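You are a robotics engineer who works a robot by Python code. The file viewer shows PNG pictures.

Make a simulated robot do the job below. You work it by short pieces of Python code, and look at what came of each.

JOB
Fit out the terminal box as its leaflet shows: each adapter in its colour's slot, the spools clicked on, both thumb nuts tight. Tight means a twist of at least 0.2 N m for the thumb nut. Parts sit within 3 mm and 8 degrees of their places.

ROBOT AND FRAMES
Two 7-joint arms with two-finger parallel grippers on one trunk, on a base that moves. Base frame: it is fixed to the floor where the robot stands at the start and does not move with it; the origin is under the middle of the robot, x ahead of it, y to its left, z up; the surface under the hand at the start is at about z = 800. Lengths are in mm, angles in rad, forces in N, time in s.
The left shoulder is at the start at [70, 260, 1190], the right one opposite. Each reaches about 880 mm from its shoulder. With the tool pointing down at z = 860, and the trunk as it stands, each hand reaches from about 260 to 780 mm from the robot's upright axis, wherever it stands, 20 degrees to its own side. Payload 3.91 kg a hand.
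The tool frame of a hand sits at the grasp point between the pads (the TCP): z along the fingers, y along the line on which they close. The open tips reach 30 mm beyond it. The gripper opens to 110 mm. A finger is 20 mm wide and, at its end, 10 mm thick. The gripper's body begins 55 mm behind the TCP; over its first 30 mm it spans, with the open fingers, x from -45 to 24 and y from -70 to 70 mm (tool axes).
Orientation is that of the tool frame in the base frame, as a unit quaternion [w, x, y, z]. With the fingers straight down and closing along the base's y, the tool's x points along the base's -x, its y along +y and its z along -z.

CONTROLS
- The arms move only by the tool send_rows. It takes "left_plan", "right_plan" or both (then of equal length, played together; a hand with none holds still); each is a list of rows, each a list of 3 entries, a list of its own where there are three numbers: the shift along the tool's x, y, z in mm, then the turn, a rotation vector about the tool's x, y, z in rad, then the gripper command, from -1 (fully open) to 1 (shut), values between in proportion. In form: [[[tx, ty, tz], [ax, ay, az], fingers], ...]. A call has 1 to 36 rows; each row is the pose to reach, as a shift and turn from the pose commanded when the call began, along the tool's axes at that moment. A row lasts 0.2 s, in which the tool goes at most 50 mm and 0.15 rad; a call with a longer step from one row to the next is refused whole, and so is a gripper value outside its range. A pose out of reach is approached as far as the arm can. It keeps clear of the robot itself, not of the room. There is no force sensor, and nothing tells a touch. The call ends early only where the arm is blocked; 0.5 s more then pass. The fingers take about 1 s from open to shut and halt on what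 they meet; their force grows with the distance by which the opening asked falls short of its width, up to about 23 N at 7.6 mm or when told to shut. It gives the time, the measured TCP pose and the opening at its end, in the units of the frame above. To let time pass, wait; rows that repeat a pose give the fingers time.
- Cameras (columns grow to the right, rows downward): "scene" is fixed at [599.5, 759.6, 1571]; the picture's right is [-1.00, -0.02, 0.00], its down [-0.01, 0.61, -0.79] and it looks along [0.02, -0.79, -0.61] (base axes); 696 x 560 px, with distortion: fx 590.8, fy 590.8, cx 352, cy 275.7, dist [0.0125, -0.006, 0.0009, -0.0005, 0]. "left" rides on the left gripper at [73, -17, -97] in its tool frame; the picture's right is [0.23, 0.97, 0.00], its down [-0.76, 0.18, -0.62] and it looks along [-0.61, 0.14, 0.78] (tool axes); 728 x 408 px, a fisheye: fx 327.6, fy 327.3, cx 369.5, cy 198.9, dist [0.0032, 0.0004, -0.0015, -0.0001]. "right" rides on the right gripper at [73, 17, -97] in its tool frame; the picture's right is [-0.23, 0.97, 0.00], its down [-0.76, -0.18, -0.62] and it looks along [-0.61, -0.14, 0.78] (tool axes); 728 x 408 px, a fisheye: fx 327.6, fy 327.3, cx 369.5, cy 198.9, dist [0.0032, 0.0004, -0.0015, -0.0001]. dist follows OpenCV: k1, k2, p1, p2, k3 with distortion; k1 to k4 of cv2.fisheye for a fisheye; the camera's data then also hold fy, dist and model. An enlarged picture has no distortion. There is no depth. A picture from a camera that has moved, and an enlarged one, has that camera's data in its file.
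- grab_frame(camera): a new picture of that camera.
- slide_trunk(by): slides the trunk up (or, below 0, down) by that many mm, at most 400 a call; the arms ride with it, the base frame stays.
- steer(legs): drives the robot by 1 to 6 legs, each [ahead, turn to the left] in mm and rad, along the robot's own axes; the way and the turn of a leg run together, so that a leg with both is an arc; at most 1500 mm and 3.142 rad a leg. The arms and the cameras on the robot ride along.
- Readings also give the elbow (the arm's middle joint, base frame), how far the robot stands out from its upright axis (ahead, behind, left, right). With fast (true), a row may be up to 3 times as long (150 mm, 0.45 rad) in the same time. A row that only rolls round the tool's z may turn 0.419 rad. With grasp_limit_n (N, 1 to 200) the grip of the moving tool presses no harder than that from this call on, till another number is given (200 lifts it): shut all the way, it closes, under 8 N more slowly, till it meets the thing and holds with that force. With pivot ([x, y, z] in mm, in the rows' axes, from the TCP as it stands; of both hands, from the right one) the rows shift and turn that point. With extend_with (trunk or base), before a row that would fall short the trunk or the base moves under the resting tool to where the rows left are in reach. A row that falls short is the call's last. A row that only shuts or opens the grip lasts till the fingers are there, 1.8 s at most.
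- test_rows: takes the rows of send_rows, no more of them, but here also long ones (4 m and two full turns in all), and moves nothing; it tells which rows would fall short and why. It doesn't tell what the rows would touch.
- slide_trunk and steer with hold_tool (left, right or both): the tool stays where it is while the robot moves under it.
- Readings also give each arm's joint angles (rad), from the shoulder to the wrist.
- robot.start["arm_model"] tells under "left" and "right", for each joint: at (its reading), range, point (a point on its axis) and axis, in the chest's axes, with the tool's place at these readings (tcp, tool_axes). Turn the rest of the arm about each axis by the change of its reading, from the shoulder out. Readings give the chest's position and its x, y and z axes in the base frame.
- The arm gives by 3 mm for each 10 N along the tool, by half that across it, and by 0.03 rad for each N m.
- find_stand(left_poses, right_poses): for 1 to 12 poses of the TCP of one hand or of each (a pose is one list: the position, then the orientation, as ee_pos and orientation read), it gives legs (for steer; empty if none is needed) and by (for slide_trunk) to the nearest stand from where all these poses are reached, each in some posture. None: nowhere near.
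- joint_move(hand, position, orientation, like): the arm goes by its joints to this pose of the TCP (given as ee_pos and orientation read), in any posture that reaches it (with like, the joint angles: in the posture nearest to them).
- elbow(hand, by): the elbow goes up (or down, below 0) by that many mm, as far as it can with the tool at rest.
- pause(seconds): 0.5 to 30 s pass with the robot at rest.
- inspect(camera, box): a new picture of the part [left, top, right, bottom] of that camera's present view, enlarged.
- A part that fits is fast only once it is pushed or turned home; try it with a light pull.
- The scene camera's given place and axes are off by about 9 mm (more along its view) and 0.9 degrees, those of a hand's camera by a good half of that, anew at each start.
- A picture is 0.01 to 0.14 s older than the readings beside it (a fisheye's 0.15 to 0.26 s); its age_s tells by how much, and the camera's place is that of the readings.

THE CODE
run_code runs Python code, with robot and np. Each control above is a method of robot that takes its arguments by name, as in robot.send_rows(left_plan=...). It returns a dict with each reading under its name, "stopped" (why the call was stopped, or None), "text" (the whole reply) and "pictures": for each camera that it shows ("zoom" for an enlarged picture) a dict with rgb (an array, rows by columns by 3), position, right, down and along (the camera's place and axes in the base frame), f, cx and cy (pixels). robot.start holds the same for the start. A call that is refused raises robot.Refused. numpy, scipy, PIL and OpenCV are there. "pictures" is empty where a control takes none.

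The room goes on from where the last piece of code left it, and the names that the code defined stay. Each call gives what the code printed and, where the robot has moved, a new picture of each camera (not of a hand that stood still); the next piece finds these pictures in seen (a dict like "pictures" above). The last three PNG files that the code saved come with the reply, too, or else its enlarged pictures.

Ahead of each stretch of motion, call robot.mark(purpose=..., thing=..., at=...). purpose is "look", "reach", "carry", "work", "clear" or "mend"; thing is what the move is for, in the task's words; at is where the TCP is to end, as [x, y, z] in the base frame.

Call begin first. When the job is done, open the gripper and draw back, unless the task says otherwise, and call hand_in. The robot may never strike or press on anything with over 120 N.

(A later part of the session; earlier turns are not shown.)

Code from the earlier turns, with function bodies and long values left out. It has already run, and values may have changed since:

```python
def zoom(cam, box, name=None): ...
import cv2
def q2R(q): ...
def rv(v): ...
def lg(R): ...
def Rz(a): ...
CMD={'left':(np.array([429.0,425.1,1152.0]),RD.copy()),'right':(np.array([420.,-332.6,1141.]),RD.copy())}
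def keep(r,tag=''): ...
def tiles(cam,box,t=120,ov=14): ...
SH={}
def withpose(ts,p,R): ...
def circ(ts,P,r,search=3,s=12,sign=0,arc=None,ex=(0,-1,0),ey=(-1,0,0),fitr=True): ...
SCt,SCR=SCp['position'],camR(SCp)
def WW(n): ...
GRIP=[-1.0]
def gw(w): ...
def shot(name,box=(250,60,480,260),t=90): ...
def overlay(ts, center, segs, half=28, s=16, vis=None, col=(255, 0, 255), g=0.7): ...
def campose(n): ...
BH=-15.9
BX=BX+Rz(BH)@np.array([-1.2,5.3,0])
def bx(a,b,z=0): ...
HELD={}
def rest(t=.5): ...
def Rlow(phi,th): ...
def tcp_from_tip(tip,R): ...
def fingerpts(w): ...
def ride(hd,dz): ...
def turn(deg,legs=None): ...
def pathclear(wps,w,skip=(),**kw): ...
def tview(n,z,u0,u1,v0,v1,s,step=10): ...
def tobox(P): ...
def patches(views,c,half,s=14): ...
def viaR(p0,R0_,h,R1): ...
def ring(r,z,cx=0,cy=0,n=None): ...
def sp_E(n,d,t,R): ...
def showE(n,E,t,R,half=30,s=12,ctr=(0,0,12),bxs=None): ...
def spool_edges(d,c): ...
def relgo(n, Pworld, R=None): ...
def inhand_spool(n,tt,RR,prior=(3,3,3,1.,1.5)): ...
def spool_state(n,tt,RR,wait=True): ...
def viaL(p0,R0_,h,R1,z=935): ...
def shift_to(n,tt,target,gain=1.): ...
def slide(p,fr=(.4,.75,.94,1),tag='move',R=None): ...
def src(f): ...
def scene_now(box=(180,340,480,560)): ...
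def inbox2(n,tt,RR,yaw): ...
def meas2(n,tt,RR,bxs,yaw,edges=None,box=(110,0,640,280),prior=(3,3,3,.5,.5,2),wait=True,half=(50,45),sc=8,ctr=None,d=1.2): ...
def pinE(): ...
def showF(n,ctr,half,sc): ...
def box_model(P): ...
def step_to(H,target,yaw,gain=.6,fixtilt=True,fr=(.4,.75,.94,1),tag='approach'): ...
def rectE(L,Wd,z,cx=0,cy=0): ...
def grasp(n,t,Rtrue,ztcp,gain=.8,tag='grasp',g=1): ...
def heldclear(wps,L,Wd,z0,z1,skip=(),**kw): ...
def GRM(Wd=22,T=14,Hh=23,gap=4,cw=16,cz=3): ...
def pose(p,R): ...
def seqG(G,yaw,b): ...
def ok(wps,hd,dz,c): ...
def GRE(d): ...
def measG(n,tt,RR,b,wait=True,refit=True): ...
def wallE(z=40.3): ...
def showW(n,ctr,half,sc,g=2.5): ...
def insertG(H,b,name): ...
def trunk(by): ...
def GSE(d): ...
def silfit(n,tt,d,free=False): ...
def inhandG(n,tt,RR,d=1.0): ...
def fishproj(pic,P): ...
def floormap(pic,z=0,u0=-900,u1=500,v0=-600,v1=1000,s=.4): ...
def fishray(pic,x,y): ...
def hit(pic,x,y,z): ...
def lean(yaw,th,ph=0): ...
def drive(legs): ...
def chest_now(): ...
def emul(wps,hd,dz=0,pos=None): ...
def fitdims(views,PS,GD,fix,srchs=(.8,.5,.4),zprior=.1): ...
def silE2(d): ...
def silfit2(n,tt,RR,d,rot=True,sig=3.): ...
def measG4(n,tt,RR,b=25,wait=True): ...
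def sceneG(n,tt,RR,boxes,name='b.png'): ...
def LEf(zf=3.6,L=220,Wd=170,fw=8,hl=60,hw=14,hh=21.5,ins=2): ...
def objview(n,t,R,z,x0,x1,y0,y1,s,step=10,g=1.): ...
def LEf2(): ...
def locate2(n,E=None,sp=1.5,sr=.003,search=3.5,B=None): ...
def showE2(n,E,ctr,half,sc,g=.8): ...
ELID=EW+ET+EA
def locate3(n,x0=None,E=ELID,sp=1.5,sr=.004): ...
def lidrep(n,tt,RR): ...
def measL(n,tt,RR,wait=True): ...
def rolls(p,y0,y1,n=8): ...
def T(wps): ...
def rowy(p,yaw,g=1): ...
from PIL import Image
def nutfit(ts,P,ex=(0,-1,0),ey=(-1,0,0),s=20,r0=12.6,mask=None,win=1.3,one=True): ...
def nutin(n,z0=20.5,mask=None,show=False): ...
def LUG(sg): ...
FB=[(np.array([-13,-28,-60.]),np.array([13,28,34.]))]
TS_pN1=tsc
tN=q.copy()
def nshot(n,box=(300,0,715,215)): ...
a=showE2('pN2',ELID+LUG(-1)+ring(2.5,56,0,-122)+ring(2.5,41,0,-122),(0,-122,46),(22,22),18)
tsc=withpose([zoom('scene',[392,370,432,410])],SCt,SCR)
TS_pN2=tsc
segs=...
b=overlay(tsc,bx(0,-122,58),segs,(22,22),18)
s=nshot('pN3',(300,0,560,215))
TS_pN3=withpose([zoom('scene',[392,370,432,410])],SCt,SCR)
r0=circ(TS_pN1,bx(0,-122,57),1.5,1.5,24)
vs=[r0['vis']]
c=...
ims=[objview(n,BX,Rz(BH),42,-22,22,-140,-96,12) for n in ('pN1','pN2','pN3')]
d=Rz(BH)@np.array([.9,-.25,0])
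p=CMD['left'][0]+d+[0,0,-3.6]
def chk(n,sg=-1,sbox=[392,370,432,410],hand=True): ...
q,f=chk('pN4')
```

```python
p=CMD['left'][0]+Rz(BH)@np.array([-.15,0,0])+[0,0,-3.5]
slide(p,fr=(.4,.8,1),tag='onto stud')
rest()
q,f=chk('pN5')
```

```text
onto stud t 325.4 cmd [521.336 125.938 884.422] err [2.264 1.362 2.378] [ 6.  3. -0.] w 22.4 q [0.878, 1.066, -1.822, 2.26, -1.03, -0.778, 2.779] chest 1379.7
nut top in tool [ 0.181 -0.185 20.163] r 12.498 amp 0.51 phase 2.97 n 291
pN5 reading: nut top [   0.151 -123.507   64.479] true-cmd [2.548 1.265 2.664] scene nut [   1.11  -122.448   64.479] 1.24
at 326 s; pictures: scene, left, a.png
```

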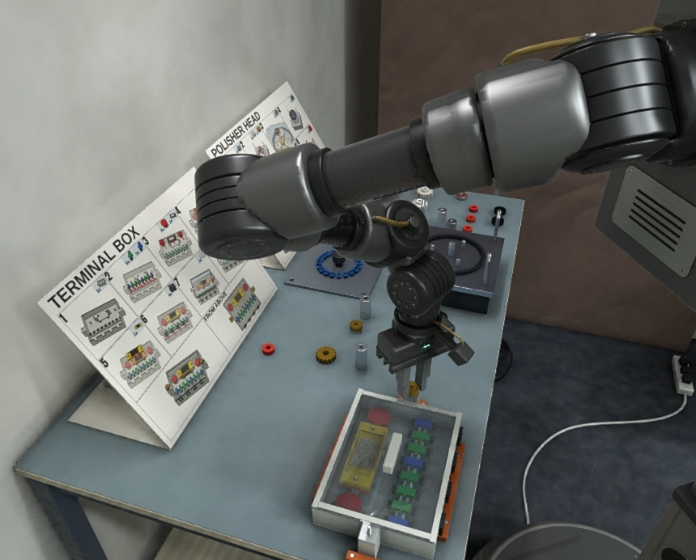

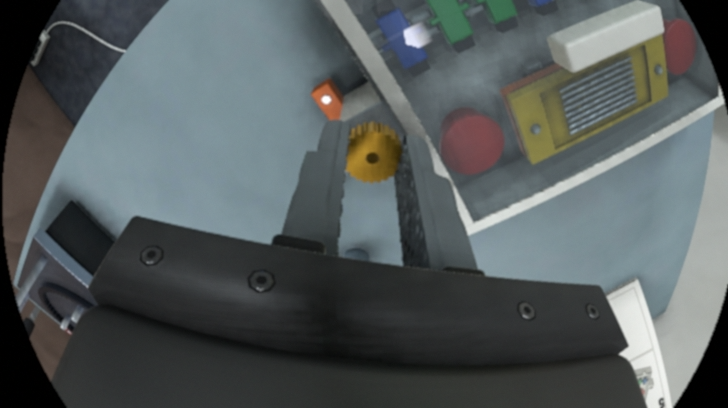

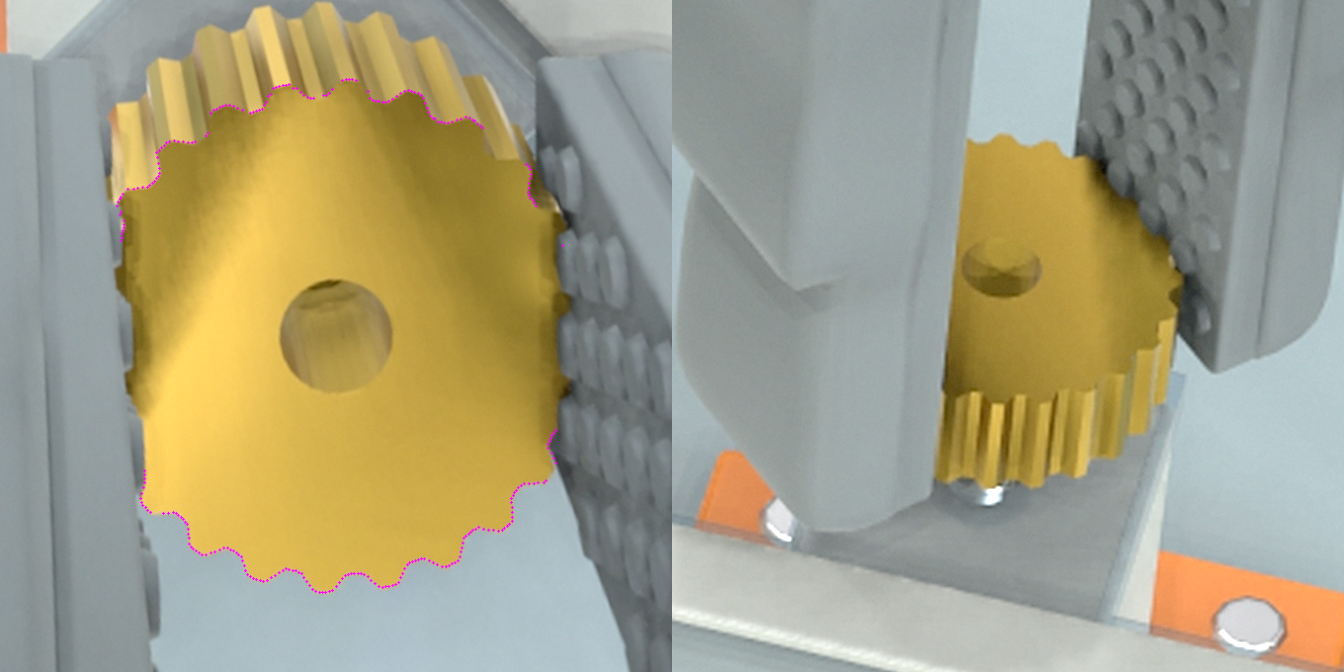

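```python
p=CMD['left'][0]+[0,0,-3.5]
slide(p,fr=(.4,.8,1),tag='onto stud')
rest()
q,f=chk('pN6')
```

```text
onto stud t 326.7 cmd [521.336 125.938 880.922] err [2.864 2.062 4.278] [ 5.  1. -0.] w 22.4 q [0.873, 1.066, -1.822, 2.255, -1.023, -0.782, 2.772] chest 1378.1
nut top in tool [ 0.214 -0.171 20.267] r 12.497 amp 0.51 phase 2.88 n 302
pN6 reading: nut top [  -0.199 -122.251   62.292] true-cmd [2.492 2.524 4.082] scene nut [   0.989 -122.561   62.292] 1.23
at 327 s; pictures: scene, a.png
```

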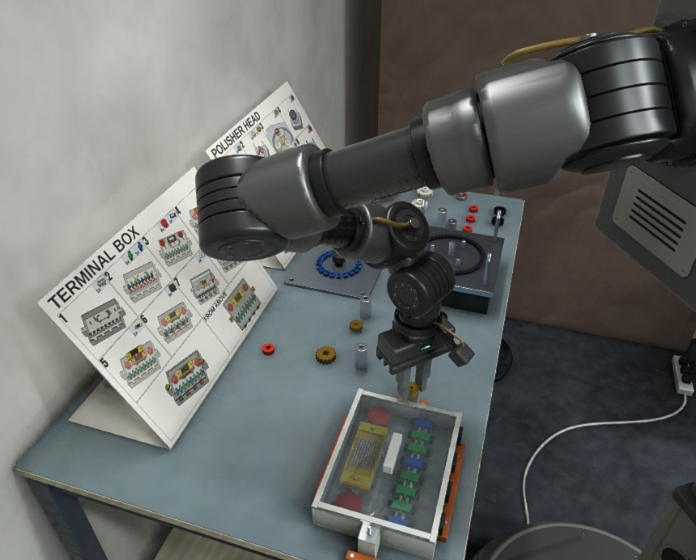

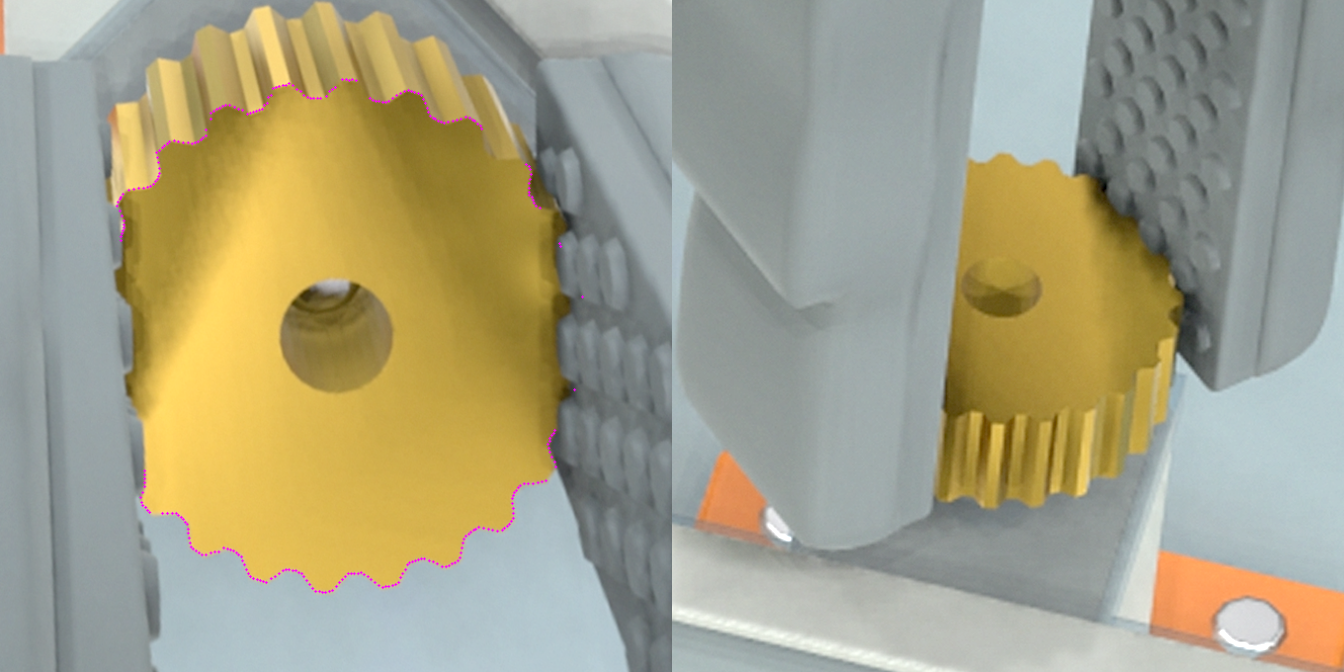

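```python
YAW=[-60.]
def rollrows(deg,g,first=12,last=(10,3),mx=23.8):
    a=abs(deg); tail=[e for e in last if a>3*e]; head=[first] if a>3*first else []
    r=a-sum(tail)-sum(head); n=int(np.ceil(r/mx)); c=np.cumsum(head+[r/n]*n+tail)*np.sign(deg)
    return [[[0.,0.,0.],[0.,0.,float(np.radians(x))],float(g)] for x in c]
def sendraw(rows,tag='',**kw):
    t=robot.test_rows(left_plan=rows)['text']
    if 'short' in t: raise RuntimeError(t)
    p0,R0_=CMD['left']; r=robot.send_rows(left_plan=rows,**kw); l=rows[-1]
    CMD['left']=(p0+R0_@np.array(l[0]),R0_@rv(np.array(l[1]))); GRIP[0]=l[2]; YAW[0]-=np.degrees(l[1][2]); keep(r,tag)
    e=np.array(r['left_ee_pos'])-CMD['left'][0]; er=lg(q2R(r['left_orientation'])@CMD['left'][1].T)
    print(tag,'t',r['clock'],'cmd',CMD['left'][0],'yaw',round(YAW[0],1),'err',e,np.round(1e3*er),'w',r['left_width'],'q',r['left_joint angles'],'chest',r['chest position'][2])
    extra=[l for l in r['text'].split('\n') if ':' not in l or l.split(':')[0] not in r]
    if extra: print(extra)
    return r
rows=rollrows(322,1); print(len(rows)); print(robot.test_rows(left_plan=rows)['text'])
print(robot.start['arm_model']['left'][-1] if isinstance(robot.start['arm_model']['left'],list) else {k:(v if k!='joints' else v[-1]) for k,v in robot.start['arm_model']['left'].items()})
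robot.mark(purpose='work',thing='thumb nut',at=[float(a) for a in bx(0,-122,82)])
sendraw(rows,'stroke 1')
rest()
q,f=chk('tN1')
```

```text
16
every row is in reach
{'at': [-0.33964, 2.40262, 0.43494, 1.96821, -1.17216, 0.6805, 2.44189], 'range': [[-1.15192, 2.96706], [-0.40143, 2.56563], [-2.56563, 2.56563], [0.03491, 2.51327], [-1.46608, 1.46608], [-2.00713, 2.00713], [-3.00197, 3.00197]], 'point': [[69.8, 187.7, 0.1], [69.8, 260.1, 0.1], [97.8, 336.6, 79.2], [192.5, 505.3, 262.8], [392.0, 393.7, 212.3], [429.3, 425.1, 152.0], [429.3, 425.1, 97.0]], 'axis': [[0.0, -1.0, 0.0], [0.9429, 0.0, -0.3331], [-0.2462, -0.6735, -0.697], [0.1938, 0.6704, -0.7163], [-0.5946, -0.5005, -0.6293], [-0.6439, 0.7651, -0.0001], [-0.0001, 0.0, 1.0]], 'slides': [False, False, False, False, False, False, False], 'tcp': [429.3, 425.1, -38.0], 'tool_axes': [[-1.0, 0.0001, -0.0001], [0.0001, 1.0, 0.0], [0.0001, 0.0, -1.0]], 'A': [array([ 0., -1.,  0.]), array([ 0.943,  0.   , -0.333]), array([-0.246, -0.673, -0.697]), array([ 0.194,  0.67 , -0.716]), array([-0.595, -0.5  , -0.629]), array([-0.644,  0.765, -0.   ]), array([-0.,  0.,  1.])]}
stroke 1 t 330.7 cmd [521.336 125.938 880.922] yaw -382.0 err [1.564 2.162 2.978] [-0. -2.  8.] w 22.4 q [0.937, 1.058, -1.918, 2.26, -0.967, -0.789, -2.845] chest 1377.4
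nut top in tool [ 0.111 -0.144 20.45 ] r 12.497 amp 0.5 phase 2.31 n 293
tN1 reading: nut top [  -0.53  -123.228   61.701] true-cmd [1.816 1.981 3.674] scene nut [  -0.672 -125.159   61.701] 0.38
at 331 s; pictures: scene, left, a.png
```

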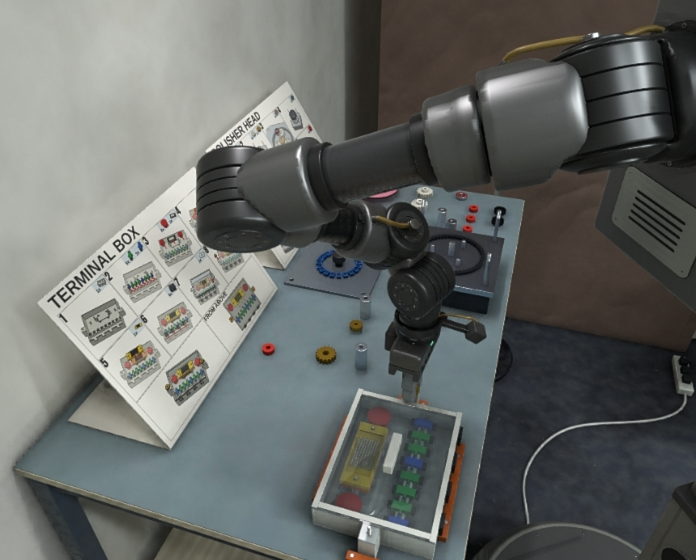

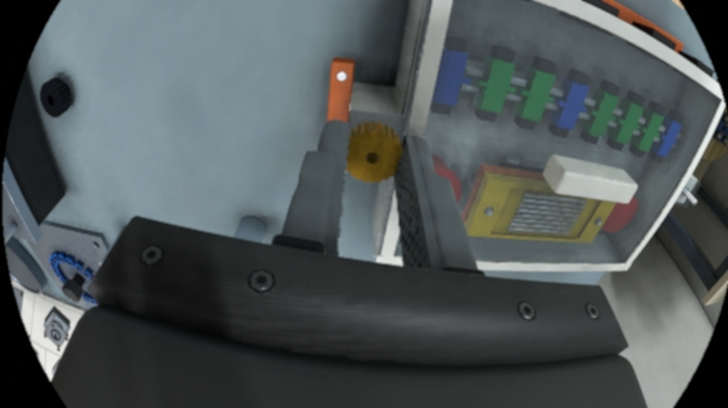

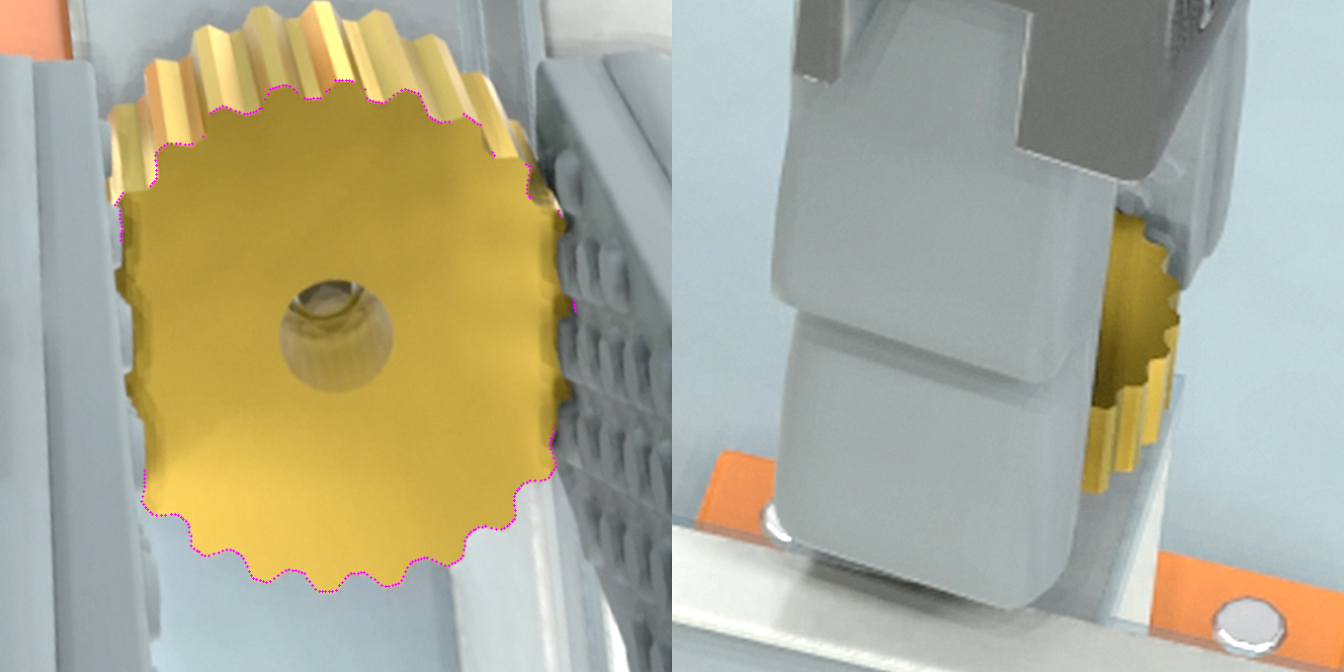

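```python
def backrows(deg,dz=0,w=33,dxy=(0,0)):
    g=gw(w); rows=[[[0.,0.,0.],[0.,0.,0.],g]]+rollrows(-deg,g,first=12,last=(8,2.5))
    sh=[float(a) for a in CMD['left'][1].T@np.array([dxy[0],dxy[1],-dz])]
    for r in rows[-2:]: r[0]=sh
    return rows
robot.mark(purpose='work',thing='thumb nut',at=[float(a) for a in bx(0,-122,81)])
sendraw(backrows(326),'swing back')
rest()
def nutz(ts,xy,z0):
    r=circ(ts,bx(xy[0],xy[1],z0),2.82,2,24,fitr=False); v=r['P']-SCt; n=np.r_[v[:2]/np.linalg.norm(v[:2]),0]
    k=((bx(*xy,z0)-SCt)@n)/(v@n); P=SCt+k*v; return tobox(P),round(r['sc'],2)
print('z at first touch',nutz(SH['pN6']['sc'],(.95,-122.58),62.3))
q,f=chk('tN1b'); print(nutz(SH['tN1b']['sc'],(.95,-122.58),61.5))
```

```text
swing back t 335.2 cmd [521.336 125.938 880.922] yaw -56.0 err [2.864 2.162 1.878] [ 1. -3.  4.] w 33.4 q [0.874, 1.066, -1.831, 2.257, -1.011, -0.789, 2.838] chest 1377.0
z at first touch (array([   0.998, -122.572,   62.283]), np.float64(1.23))
nut top in tool [ 0.008  0.052 19.065] r 12.496 amp 0.5 phase -1.98 n 394
tN1b reading: nut top [   0.076 -122.84    61.84 ] true-cmd [2.336 2.01  2.428] scene nut [   0.992 -122.291   61.84 ] 1.6
(array([   1.045, -122.565,   61.554]), np.float64(1.6))
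at 336 s; pictures: scene, left, a.png
```

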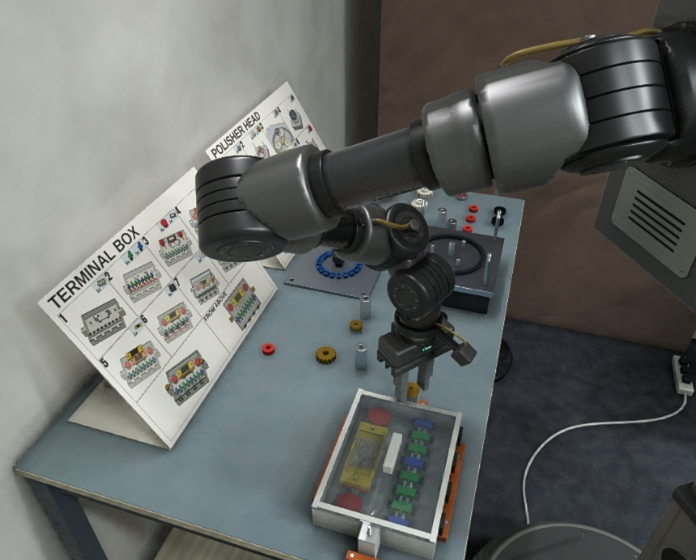

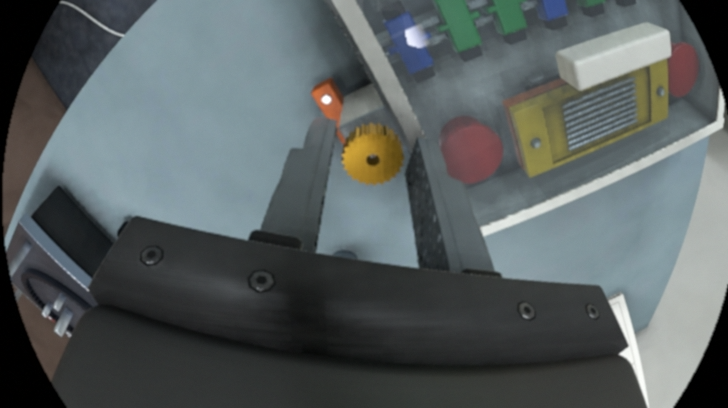

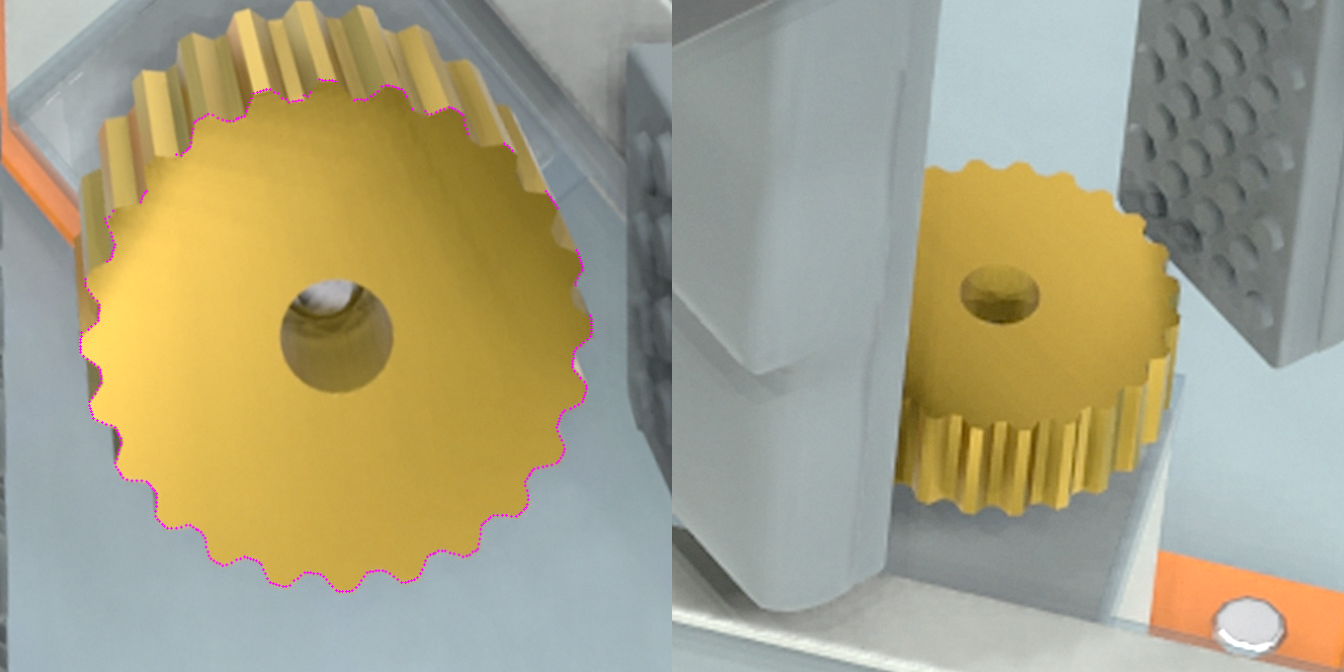

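```python
robot.mark(purpose='work',thing='thumb nut',at=[float(a) for a in bx(0,-122,80.5)])
sendraw([[[0.,0.,0.],[0.,0.,0.],1.]]+rollrows(328,1),'stroke 2')
s=shot('tN2',(325,105,425,205),100); q,f=nutin('tN2'); print(tobox(s['p']+s['R']@q))
Image.fromarray(f['vis']).save('a.png')
```

```text
stroke 2 t 340.5 cmd [521.336 125.938 880.922] yaw -384.0 err [3.664 2.462 2.578] [-4.  1.  4.] w 22.4 q [0.941, 1.065, -1.923, 2.262, -0.958, -0.787, -2.892] chest 1375.6
nut top in tool [ 1.287 -0.169 19.137] r 12.496 amp 0.5 phase 3.06 n 307
[  -0.468 -122.701   61.714]
at 341 s; pictures: scene, left, a.png
```

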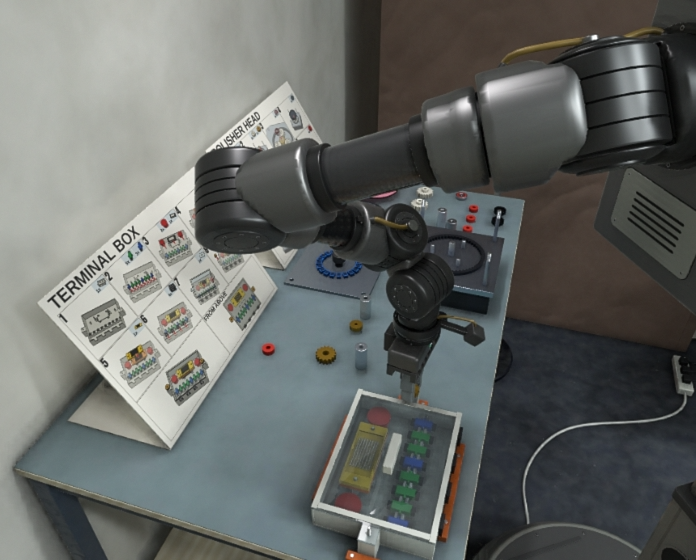

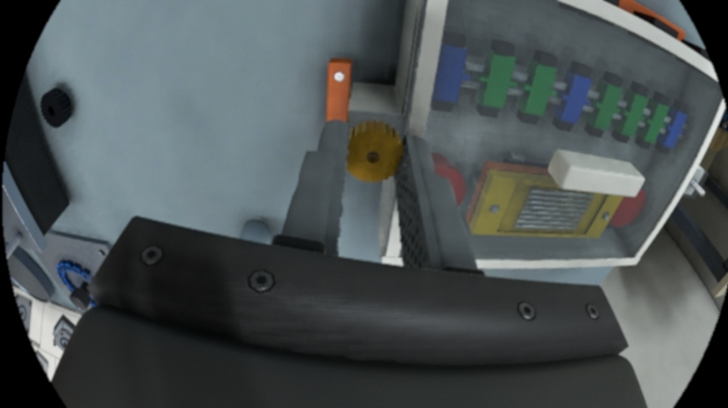

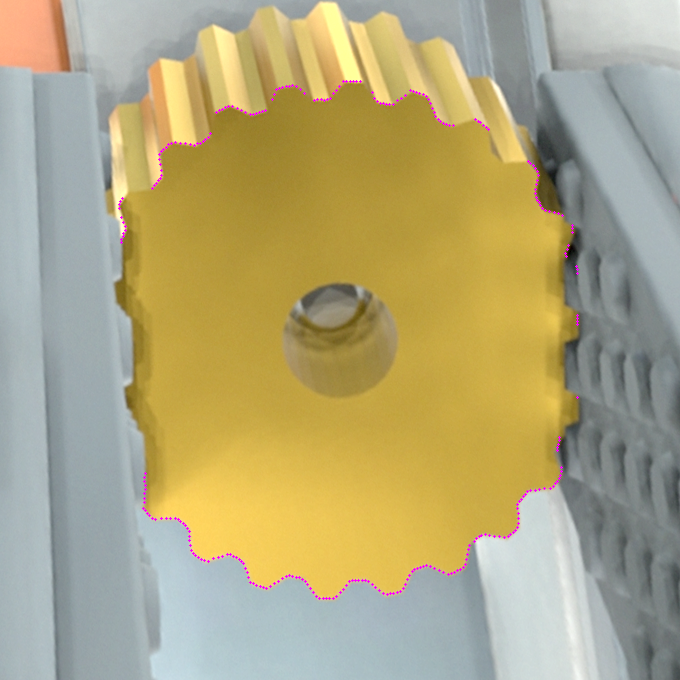

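```python
robot.mark(purpose='work',thing='thumb nut',at=[float(a) for a in bx(0,-122,80.5)])
sendraw(backrows(328,dz=.4),'swing back')
q,f=chk('tN2b'); print(nutz(SH['tN2b']['sc'],(.95,-122.58),60.8))
```

```text
swing back t 345.1 cmd [521.336 125.938 880.522] yaw -56.0 err [3.164 2.062 2.378] [0. 0. 3.] w 33.7 q [0.866, 1.072, -1.815, 2.255, -1.016, -0.782, 2.831] chest 1377.9
nut top in tool [ 1.424  0.154 20.83 ] r 12.497 amp 0.5 phase 0.97 n 405
tN2b reading: nut top [   0.078 -121.274   59.814] true-cmd [3.492 2.293 2.564] scene nut [   1.096 -122.494   59.814] 1.62
(array([   1.083, -122.558,   59.773]), np.float64(1.62))
at 345 s; pictures: scene, left, a.png
```

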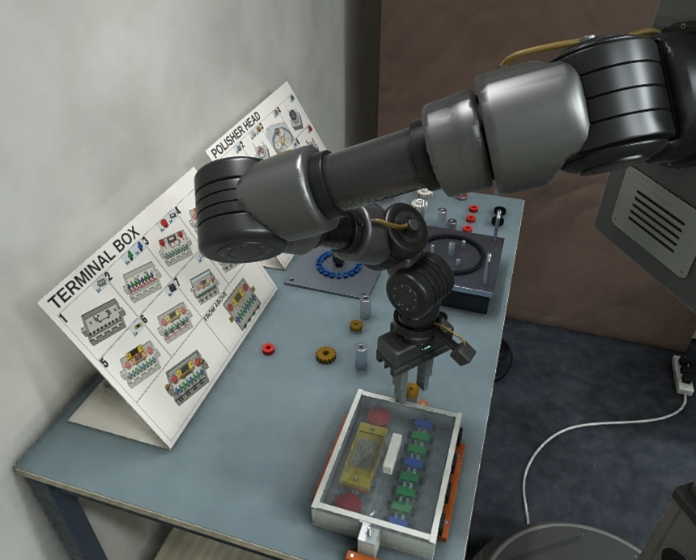

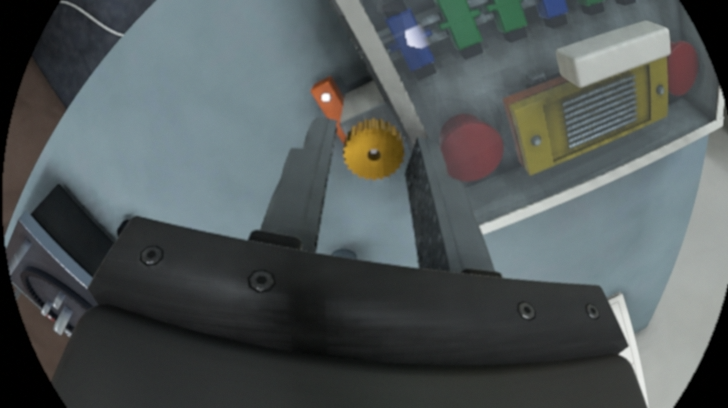

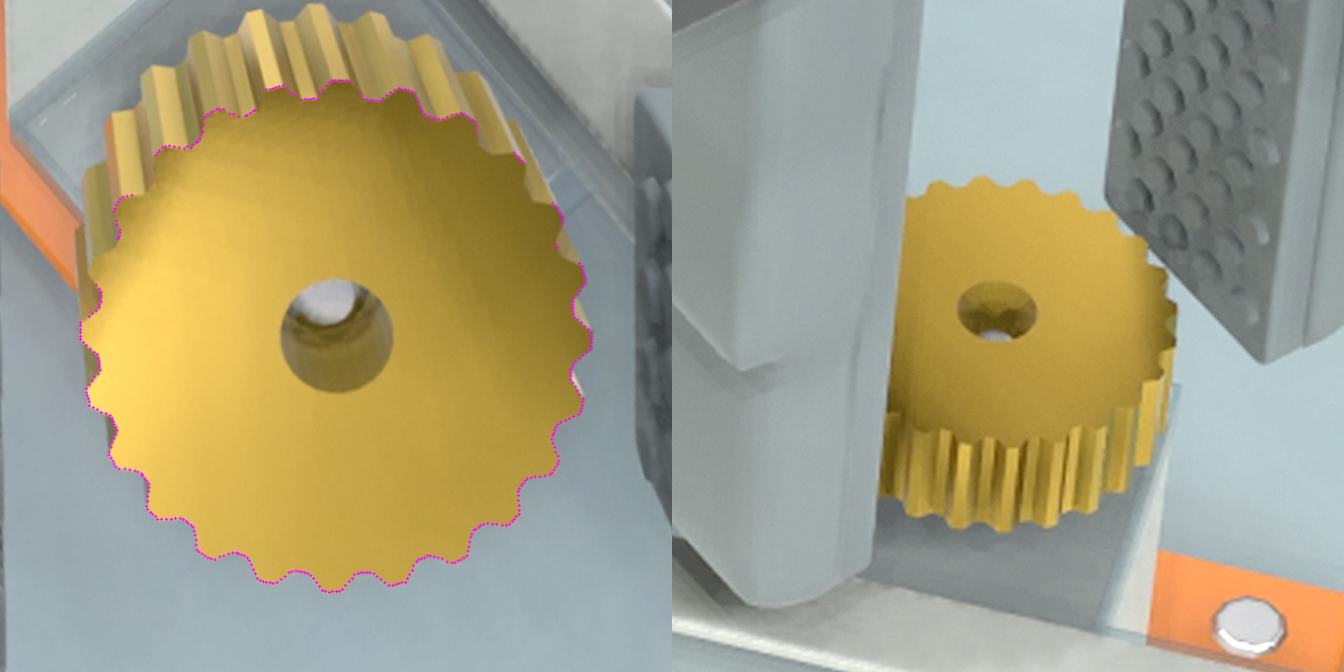

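```python
def fwdrows(deg,d=(0,0,0),**kw):
    sh=[float(a) for a in CMD['left'][1].T@np.array(d,float)]
    rows=([[sh,[0.,0.,0.],GRIP[0]]] if np.linalg.norm(d)>0 else [])+[[sh,[0.,0.,0.],1.]]
    for r in rollrows(deg,1,**kw): r[0]=sh; rows.append(r)
    return rows
robot.mark(purpose='work',thing='thumb nut',at=[float(a) for a in bx(0,-121,80)])
sendraw(fwdrows(328,(-.2,.95,-.5)),'stroke 3')
s=shot('tN3',(325,105,425,205),100); q,f=nutin('tN3'); print(tobox(s['p']+s['R']@q))
Image.fromarray(f['vis']).save('a.png')
```

```text
stroke 3 t 350.1 cmd [521.136 126.888 880.022] yaw -384.0 err [2.464 1.612 3.478] [-2.  0. -2.] w 23.7 q [0.948, 1.054, -1.941, 2.257, -0.949, -0.789, -2.894] chest 1378.8
nut top in tool [ 0.94  -0.17  19.735] r 12.497 amp 0.51 phase -0.13 n 323
[  -1.05  -123.014   61.315]
at 350 s; pictures: scene, left, a.png
```

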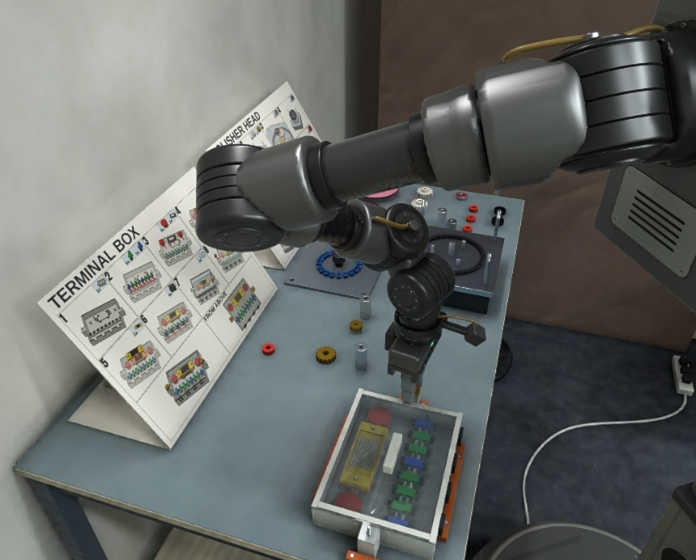

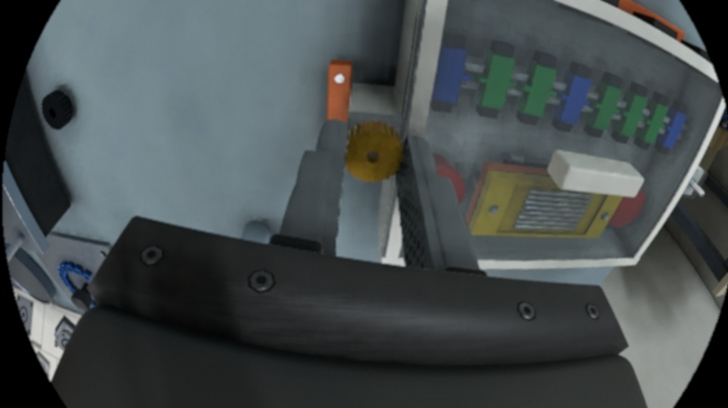

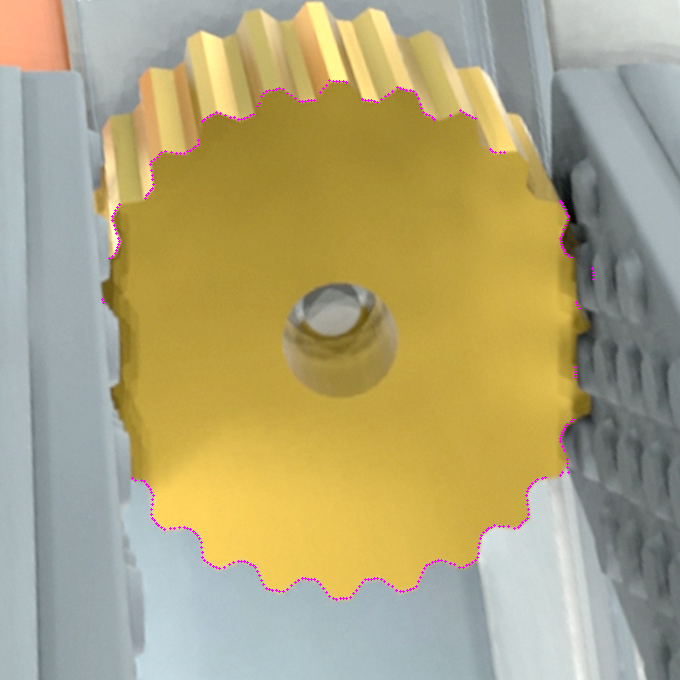

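```python
SH['tN3']['sc']=withpose([zoom('scene',[392,370,432,410])],SCt,SCR)
ims=[overlay(SH[n]['sc'],bx(0,-122,50),[(bx(*A),bx(*B)) for A,B in LUG(-1)],(24,20),11) for n in ('pN6','tN1','tN1b','tN2b','tN3')]
ims.append(ims[0]*0)
Image.fromarray(np.vstack([np.hstack(ims[:3]),np.hstack(ims[3:])])).save('a.png')
```

```text
at 350 s; pictures: a.png
```

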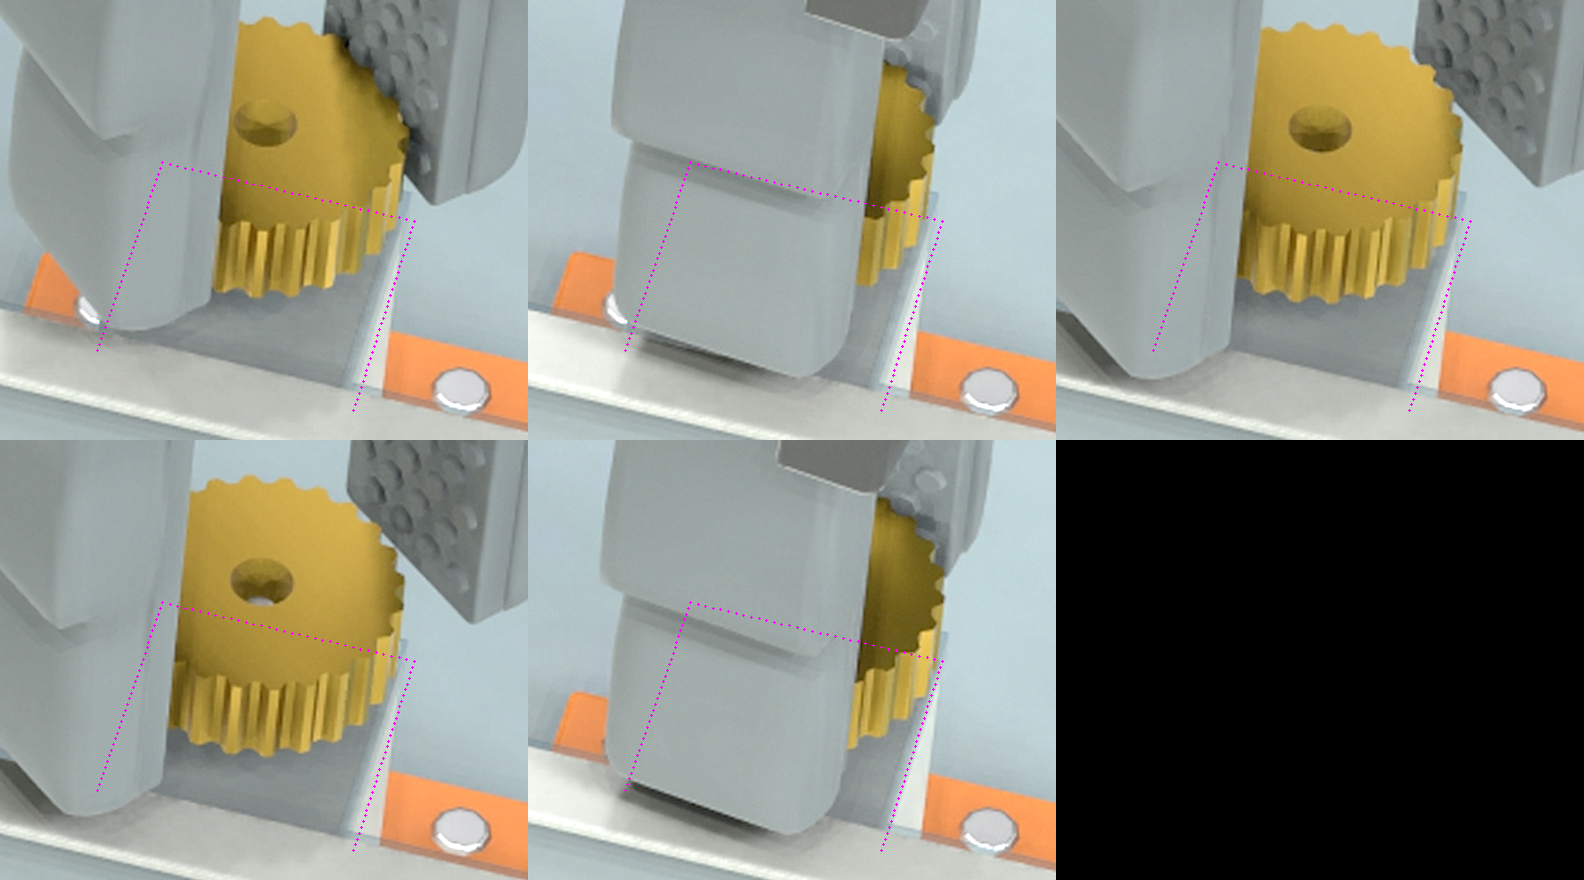

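```python
robot.mark(purpose='work',thing='thumb nut',at=[float(a) for a in bx(0,-121.5,79.5)])
sendraw(backrows(328,dz=.6,dxy=(-.3,-.3)),'swing back')
q,f=chk('tN3b'); print(nutz(SH['tN3b']['sc'],(.95,-122.58),59.8))
def tipdepth(n,q,d0=3):
    s=SH[n]; c=s['p']+s['R']@q; v=c-campose(n)[0]; k=lambda d: d/(d-v[2])
    best=None
    for d in np.arange(max(d0-3,-2),d0+3,.1):
        r=circ(WW(n),c-[0,0,d],1.45,.15,30,fitr=False,arc=(20,160),ex=s['R']@[0,1,0],ey=s['R']@[-1,0,0])
        off=s['R'].T@(r['P']-(c-[0,0,d]))
        if best is None or r['sc']-abs(off[0])>best[0]: best=(r['sc']-abs(off[0]),d,off,r)
    return best
for n in ('tN1b','tN2b','tN3b'):
    q_,_=nutin(n); b=tipdepth(n,q_); print(n,'stud tip below nut top',round(b[1],2),b[2],round(b[3]['sc'],2))
```

```text
swing back t 354.2 cmd [520.836 126.588 879.422] yaw -56.0 err [2.864 0.812 3.278] [ 3. -4.  1.] w 32.7 q [0.871, 1.063, -1.826, 2.255, -1.016, -0.791, 2.838] chest 1378.8
nut top in tool [ 0.997 -0.109 20.416] r 12.499 amp 0.5 phase -2.21 n 392
tN3b reading: nut top [  -1.081 -122.439   60.224] true-cmd [2.453 1.326 3.664] scene nut [   0.16  -122.235   60.224] 1.65
(array([   0.245, -122.693,   59.714]), np.float64(1.65))
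nut top in tool [ 0.008  0.052 19.065] r 12.496 amp 0.5 phase -1.98 n 394
tN1b stud tip below nut top 4.4 [-0.04  0.04 -0.  ] 2.05
nut top in tool [ 1.424  0.154 20.83 ] r 12.497 amp 0.5 phase 0.97 n 405
tN2b stud tip below nut top 3.6 [-0.    0.04 -0.  ] 2.62
nut top in tool [ 0.997 -0.109 20.416] r 12.499 amp 0.5 phase -2.21 n 392
tN3b stud tip below nut top 2.8 [ 0.04 -0.    0.  ] 3.09
at 354 s; pictures: scene, left, a.png
```

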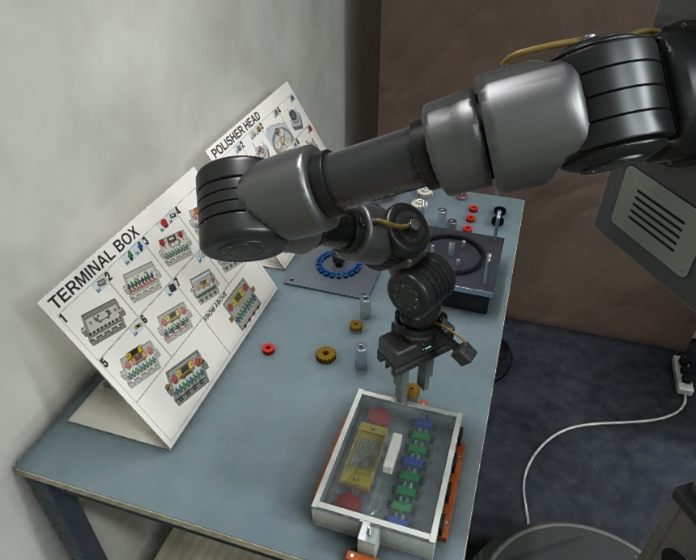

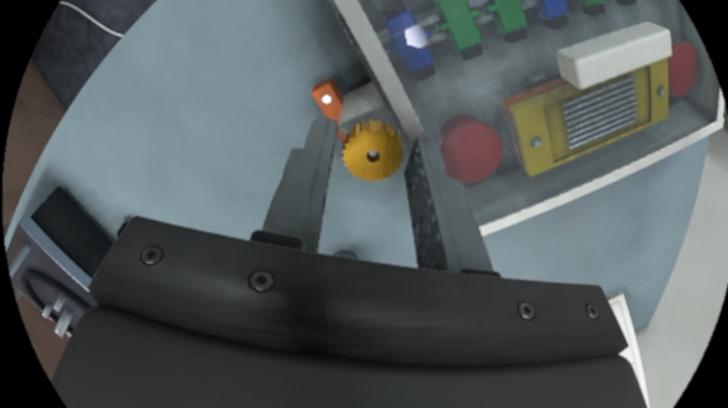

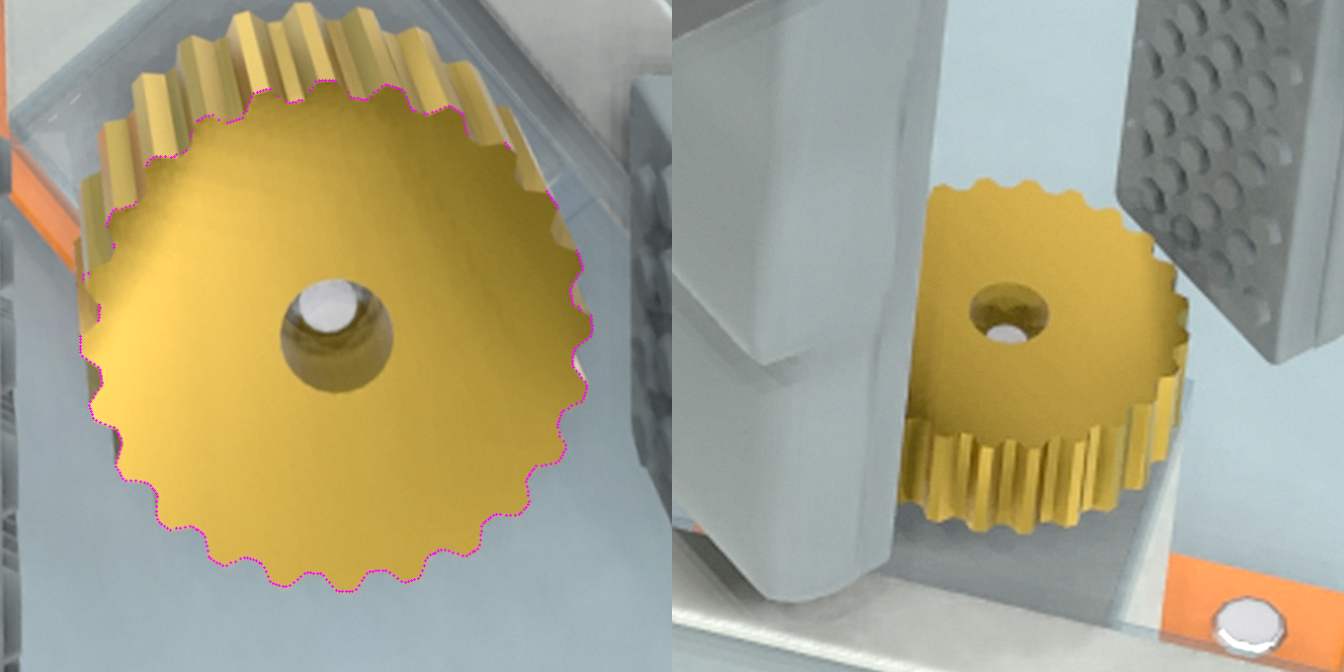

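```python
robot.mark(purpose='work',thing='thumb nut',at=[float(a) for a in bx(0,-121.5,79)])
sendraw(fwdrows(328,(-.3,.4,-.7)),'stroke 4')
s=shot('tN4',(325,105,425,205),100); q,f=nutin('tN4'); print(tobox(s['p']+s['R']@q))
b=tipdepth('tN4',q,2); print('stud tip below nut top',round(b[1],2),b[2],round(b[3]['sc'],2))
Image.fromarray(f['vis']).save('a.png')
```

```text
stroke 4 t 358.5 cmd [520.536 126.988 878.722] yaw -384.0 err [2.764 1.112 2.378] [ 2. -0. -2.] w 24.1 q [0.949, 1.051, -1.948, 2.25, -0.944, -0.785, -2.897] chest 1378.9
nut top in tool [ 0.014 -0.155 19.272] r 12.438 amp 0.51 phase -1.65 n 322
[  -0.245 -122.594   59.871]
stud tip below nut top 2.2 [-0.04  0.    0.  ] 2.58
at 359 s; pictures: scene, left, a.png
```

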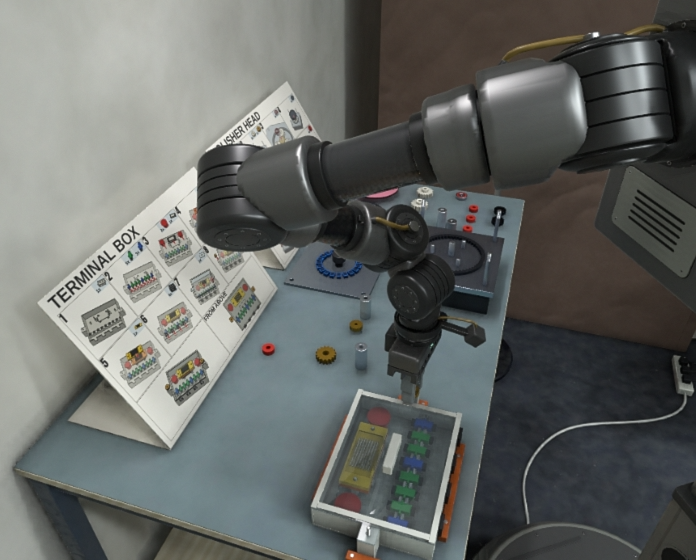

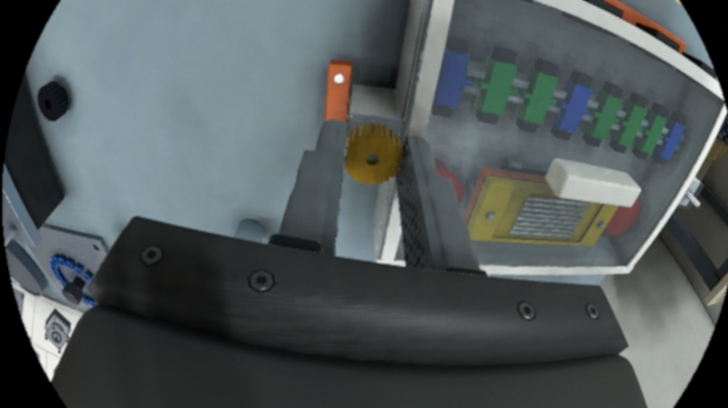

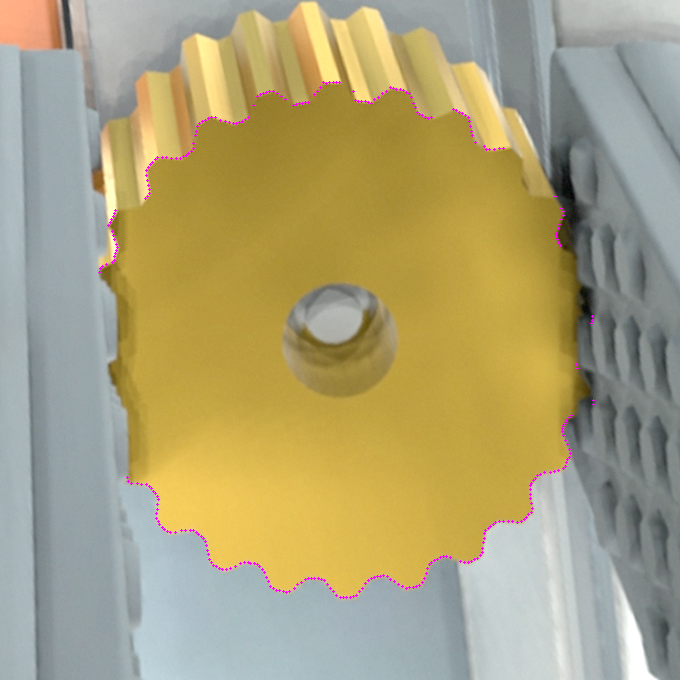

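```python
TSb=withpose(tiles('scene',(300,375,480,560),100),SCt,SCR)
E=[(bx(*A),bx(*B)) for A,B in ELID+LUG(-1)+LUG(1)+ring(2.5,56,0,122)]
im=overlay(TSb,bx(0,0,30),E,(125,140),5)
Image.fromarray(im).save('a.png')
r=circ(TSb,bx(0,122,57),1.45,3.5,24); print('left stud top',tobox(r['P']),r['r'],r['sc'])
Image.fromarray(r['vis']).save('b.png')
```

```text
left stud top [  1.14  122.414  57.   ] 1.5000000000000002 3.2245531203141224
at 359 s; pictures: a.png, b.png
```

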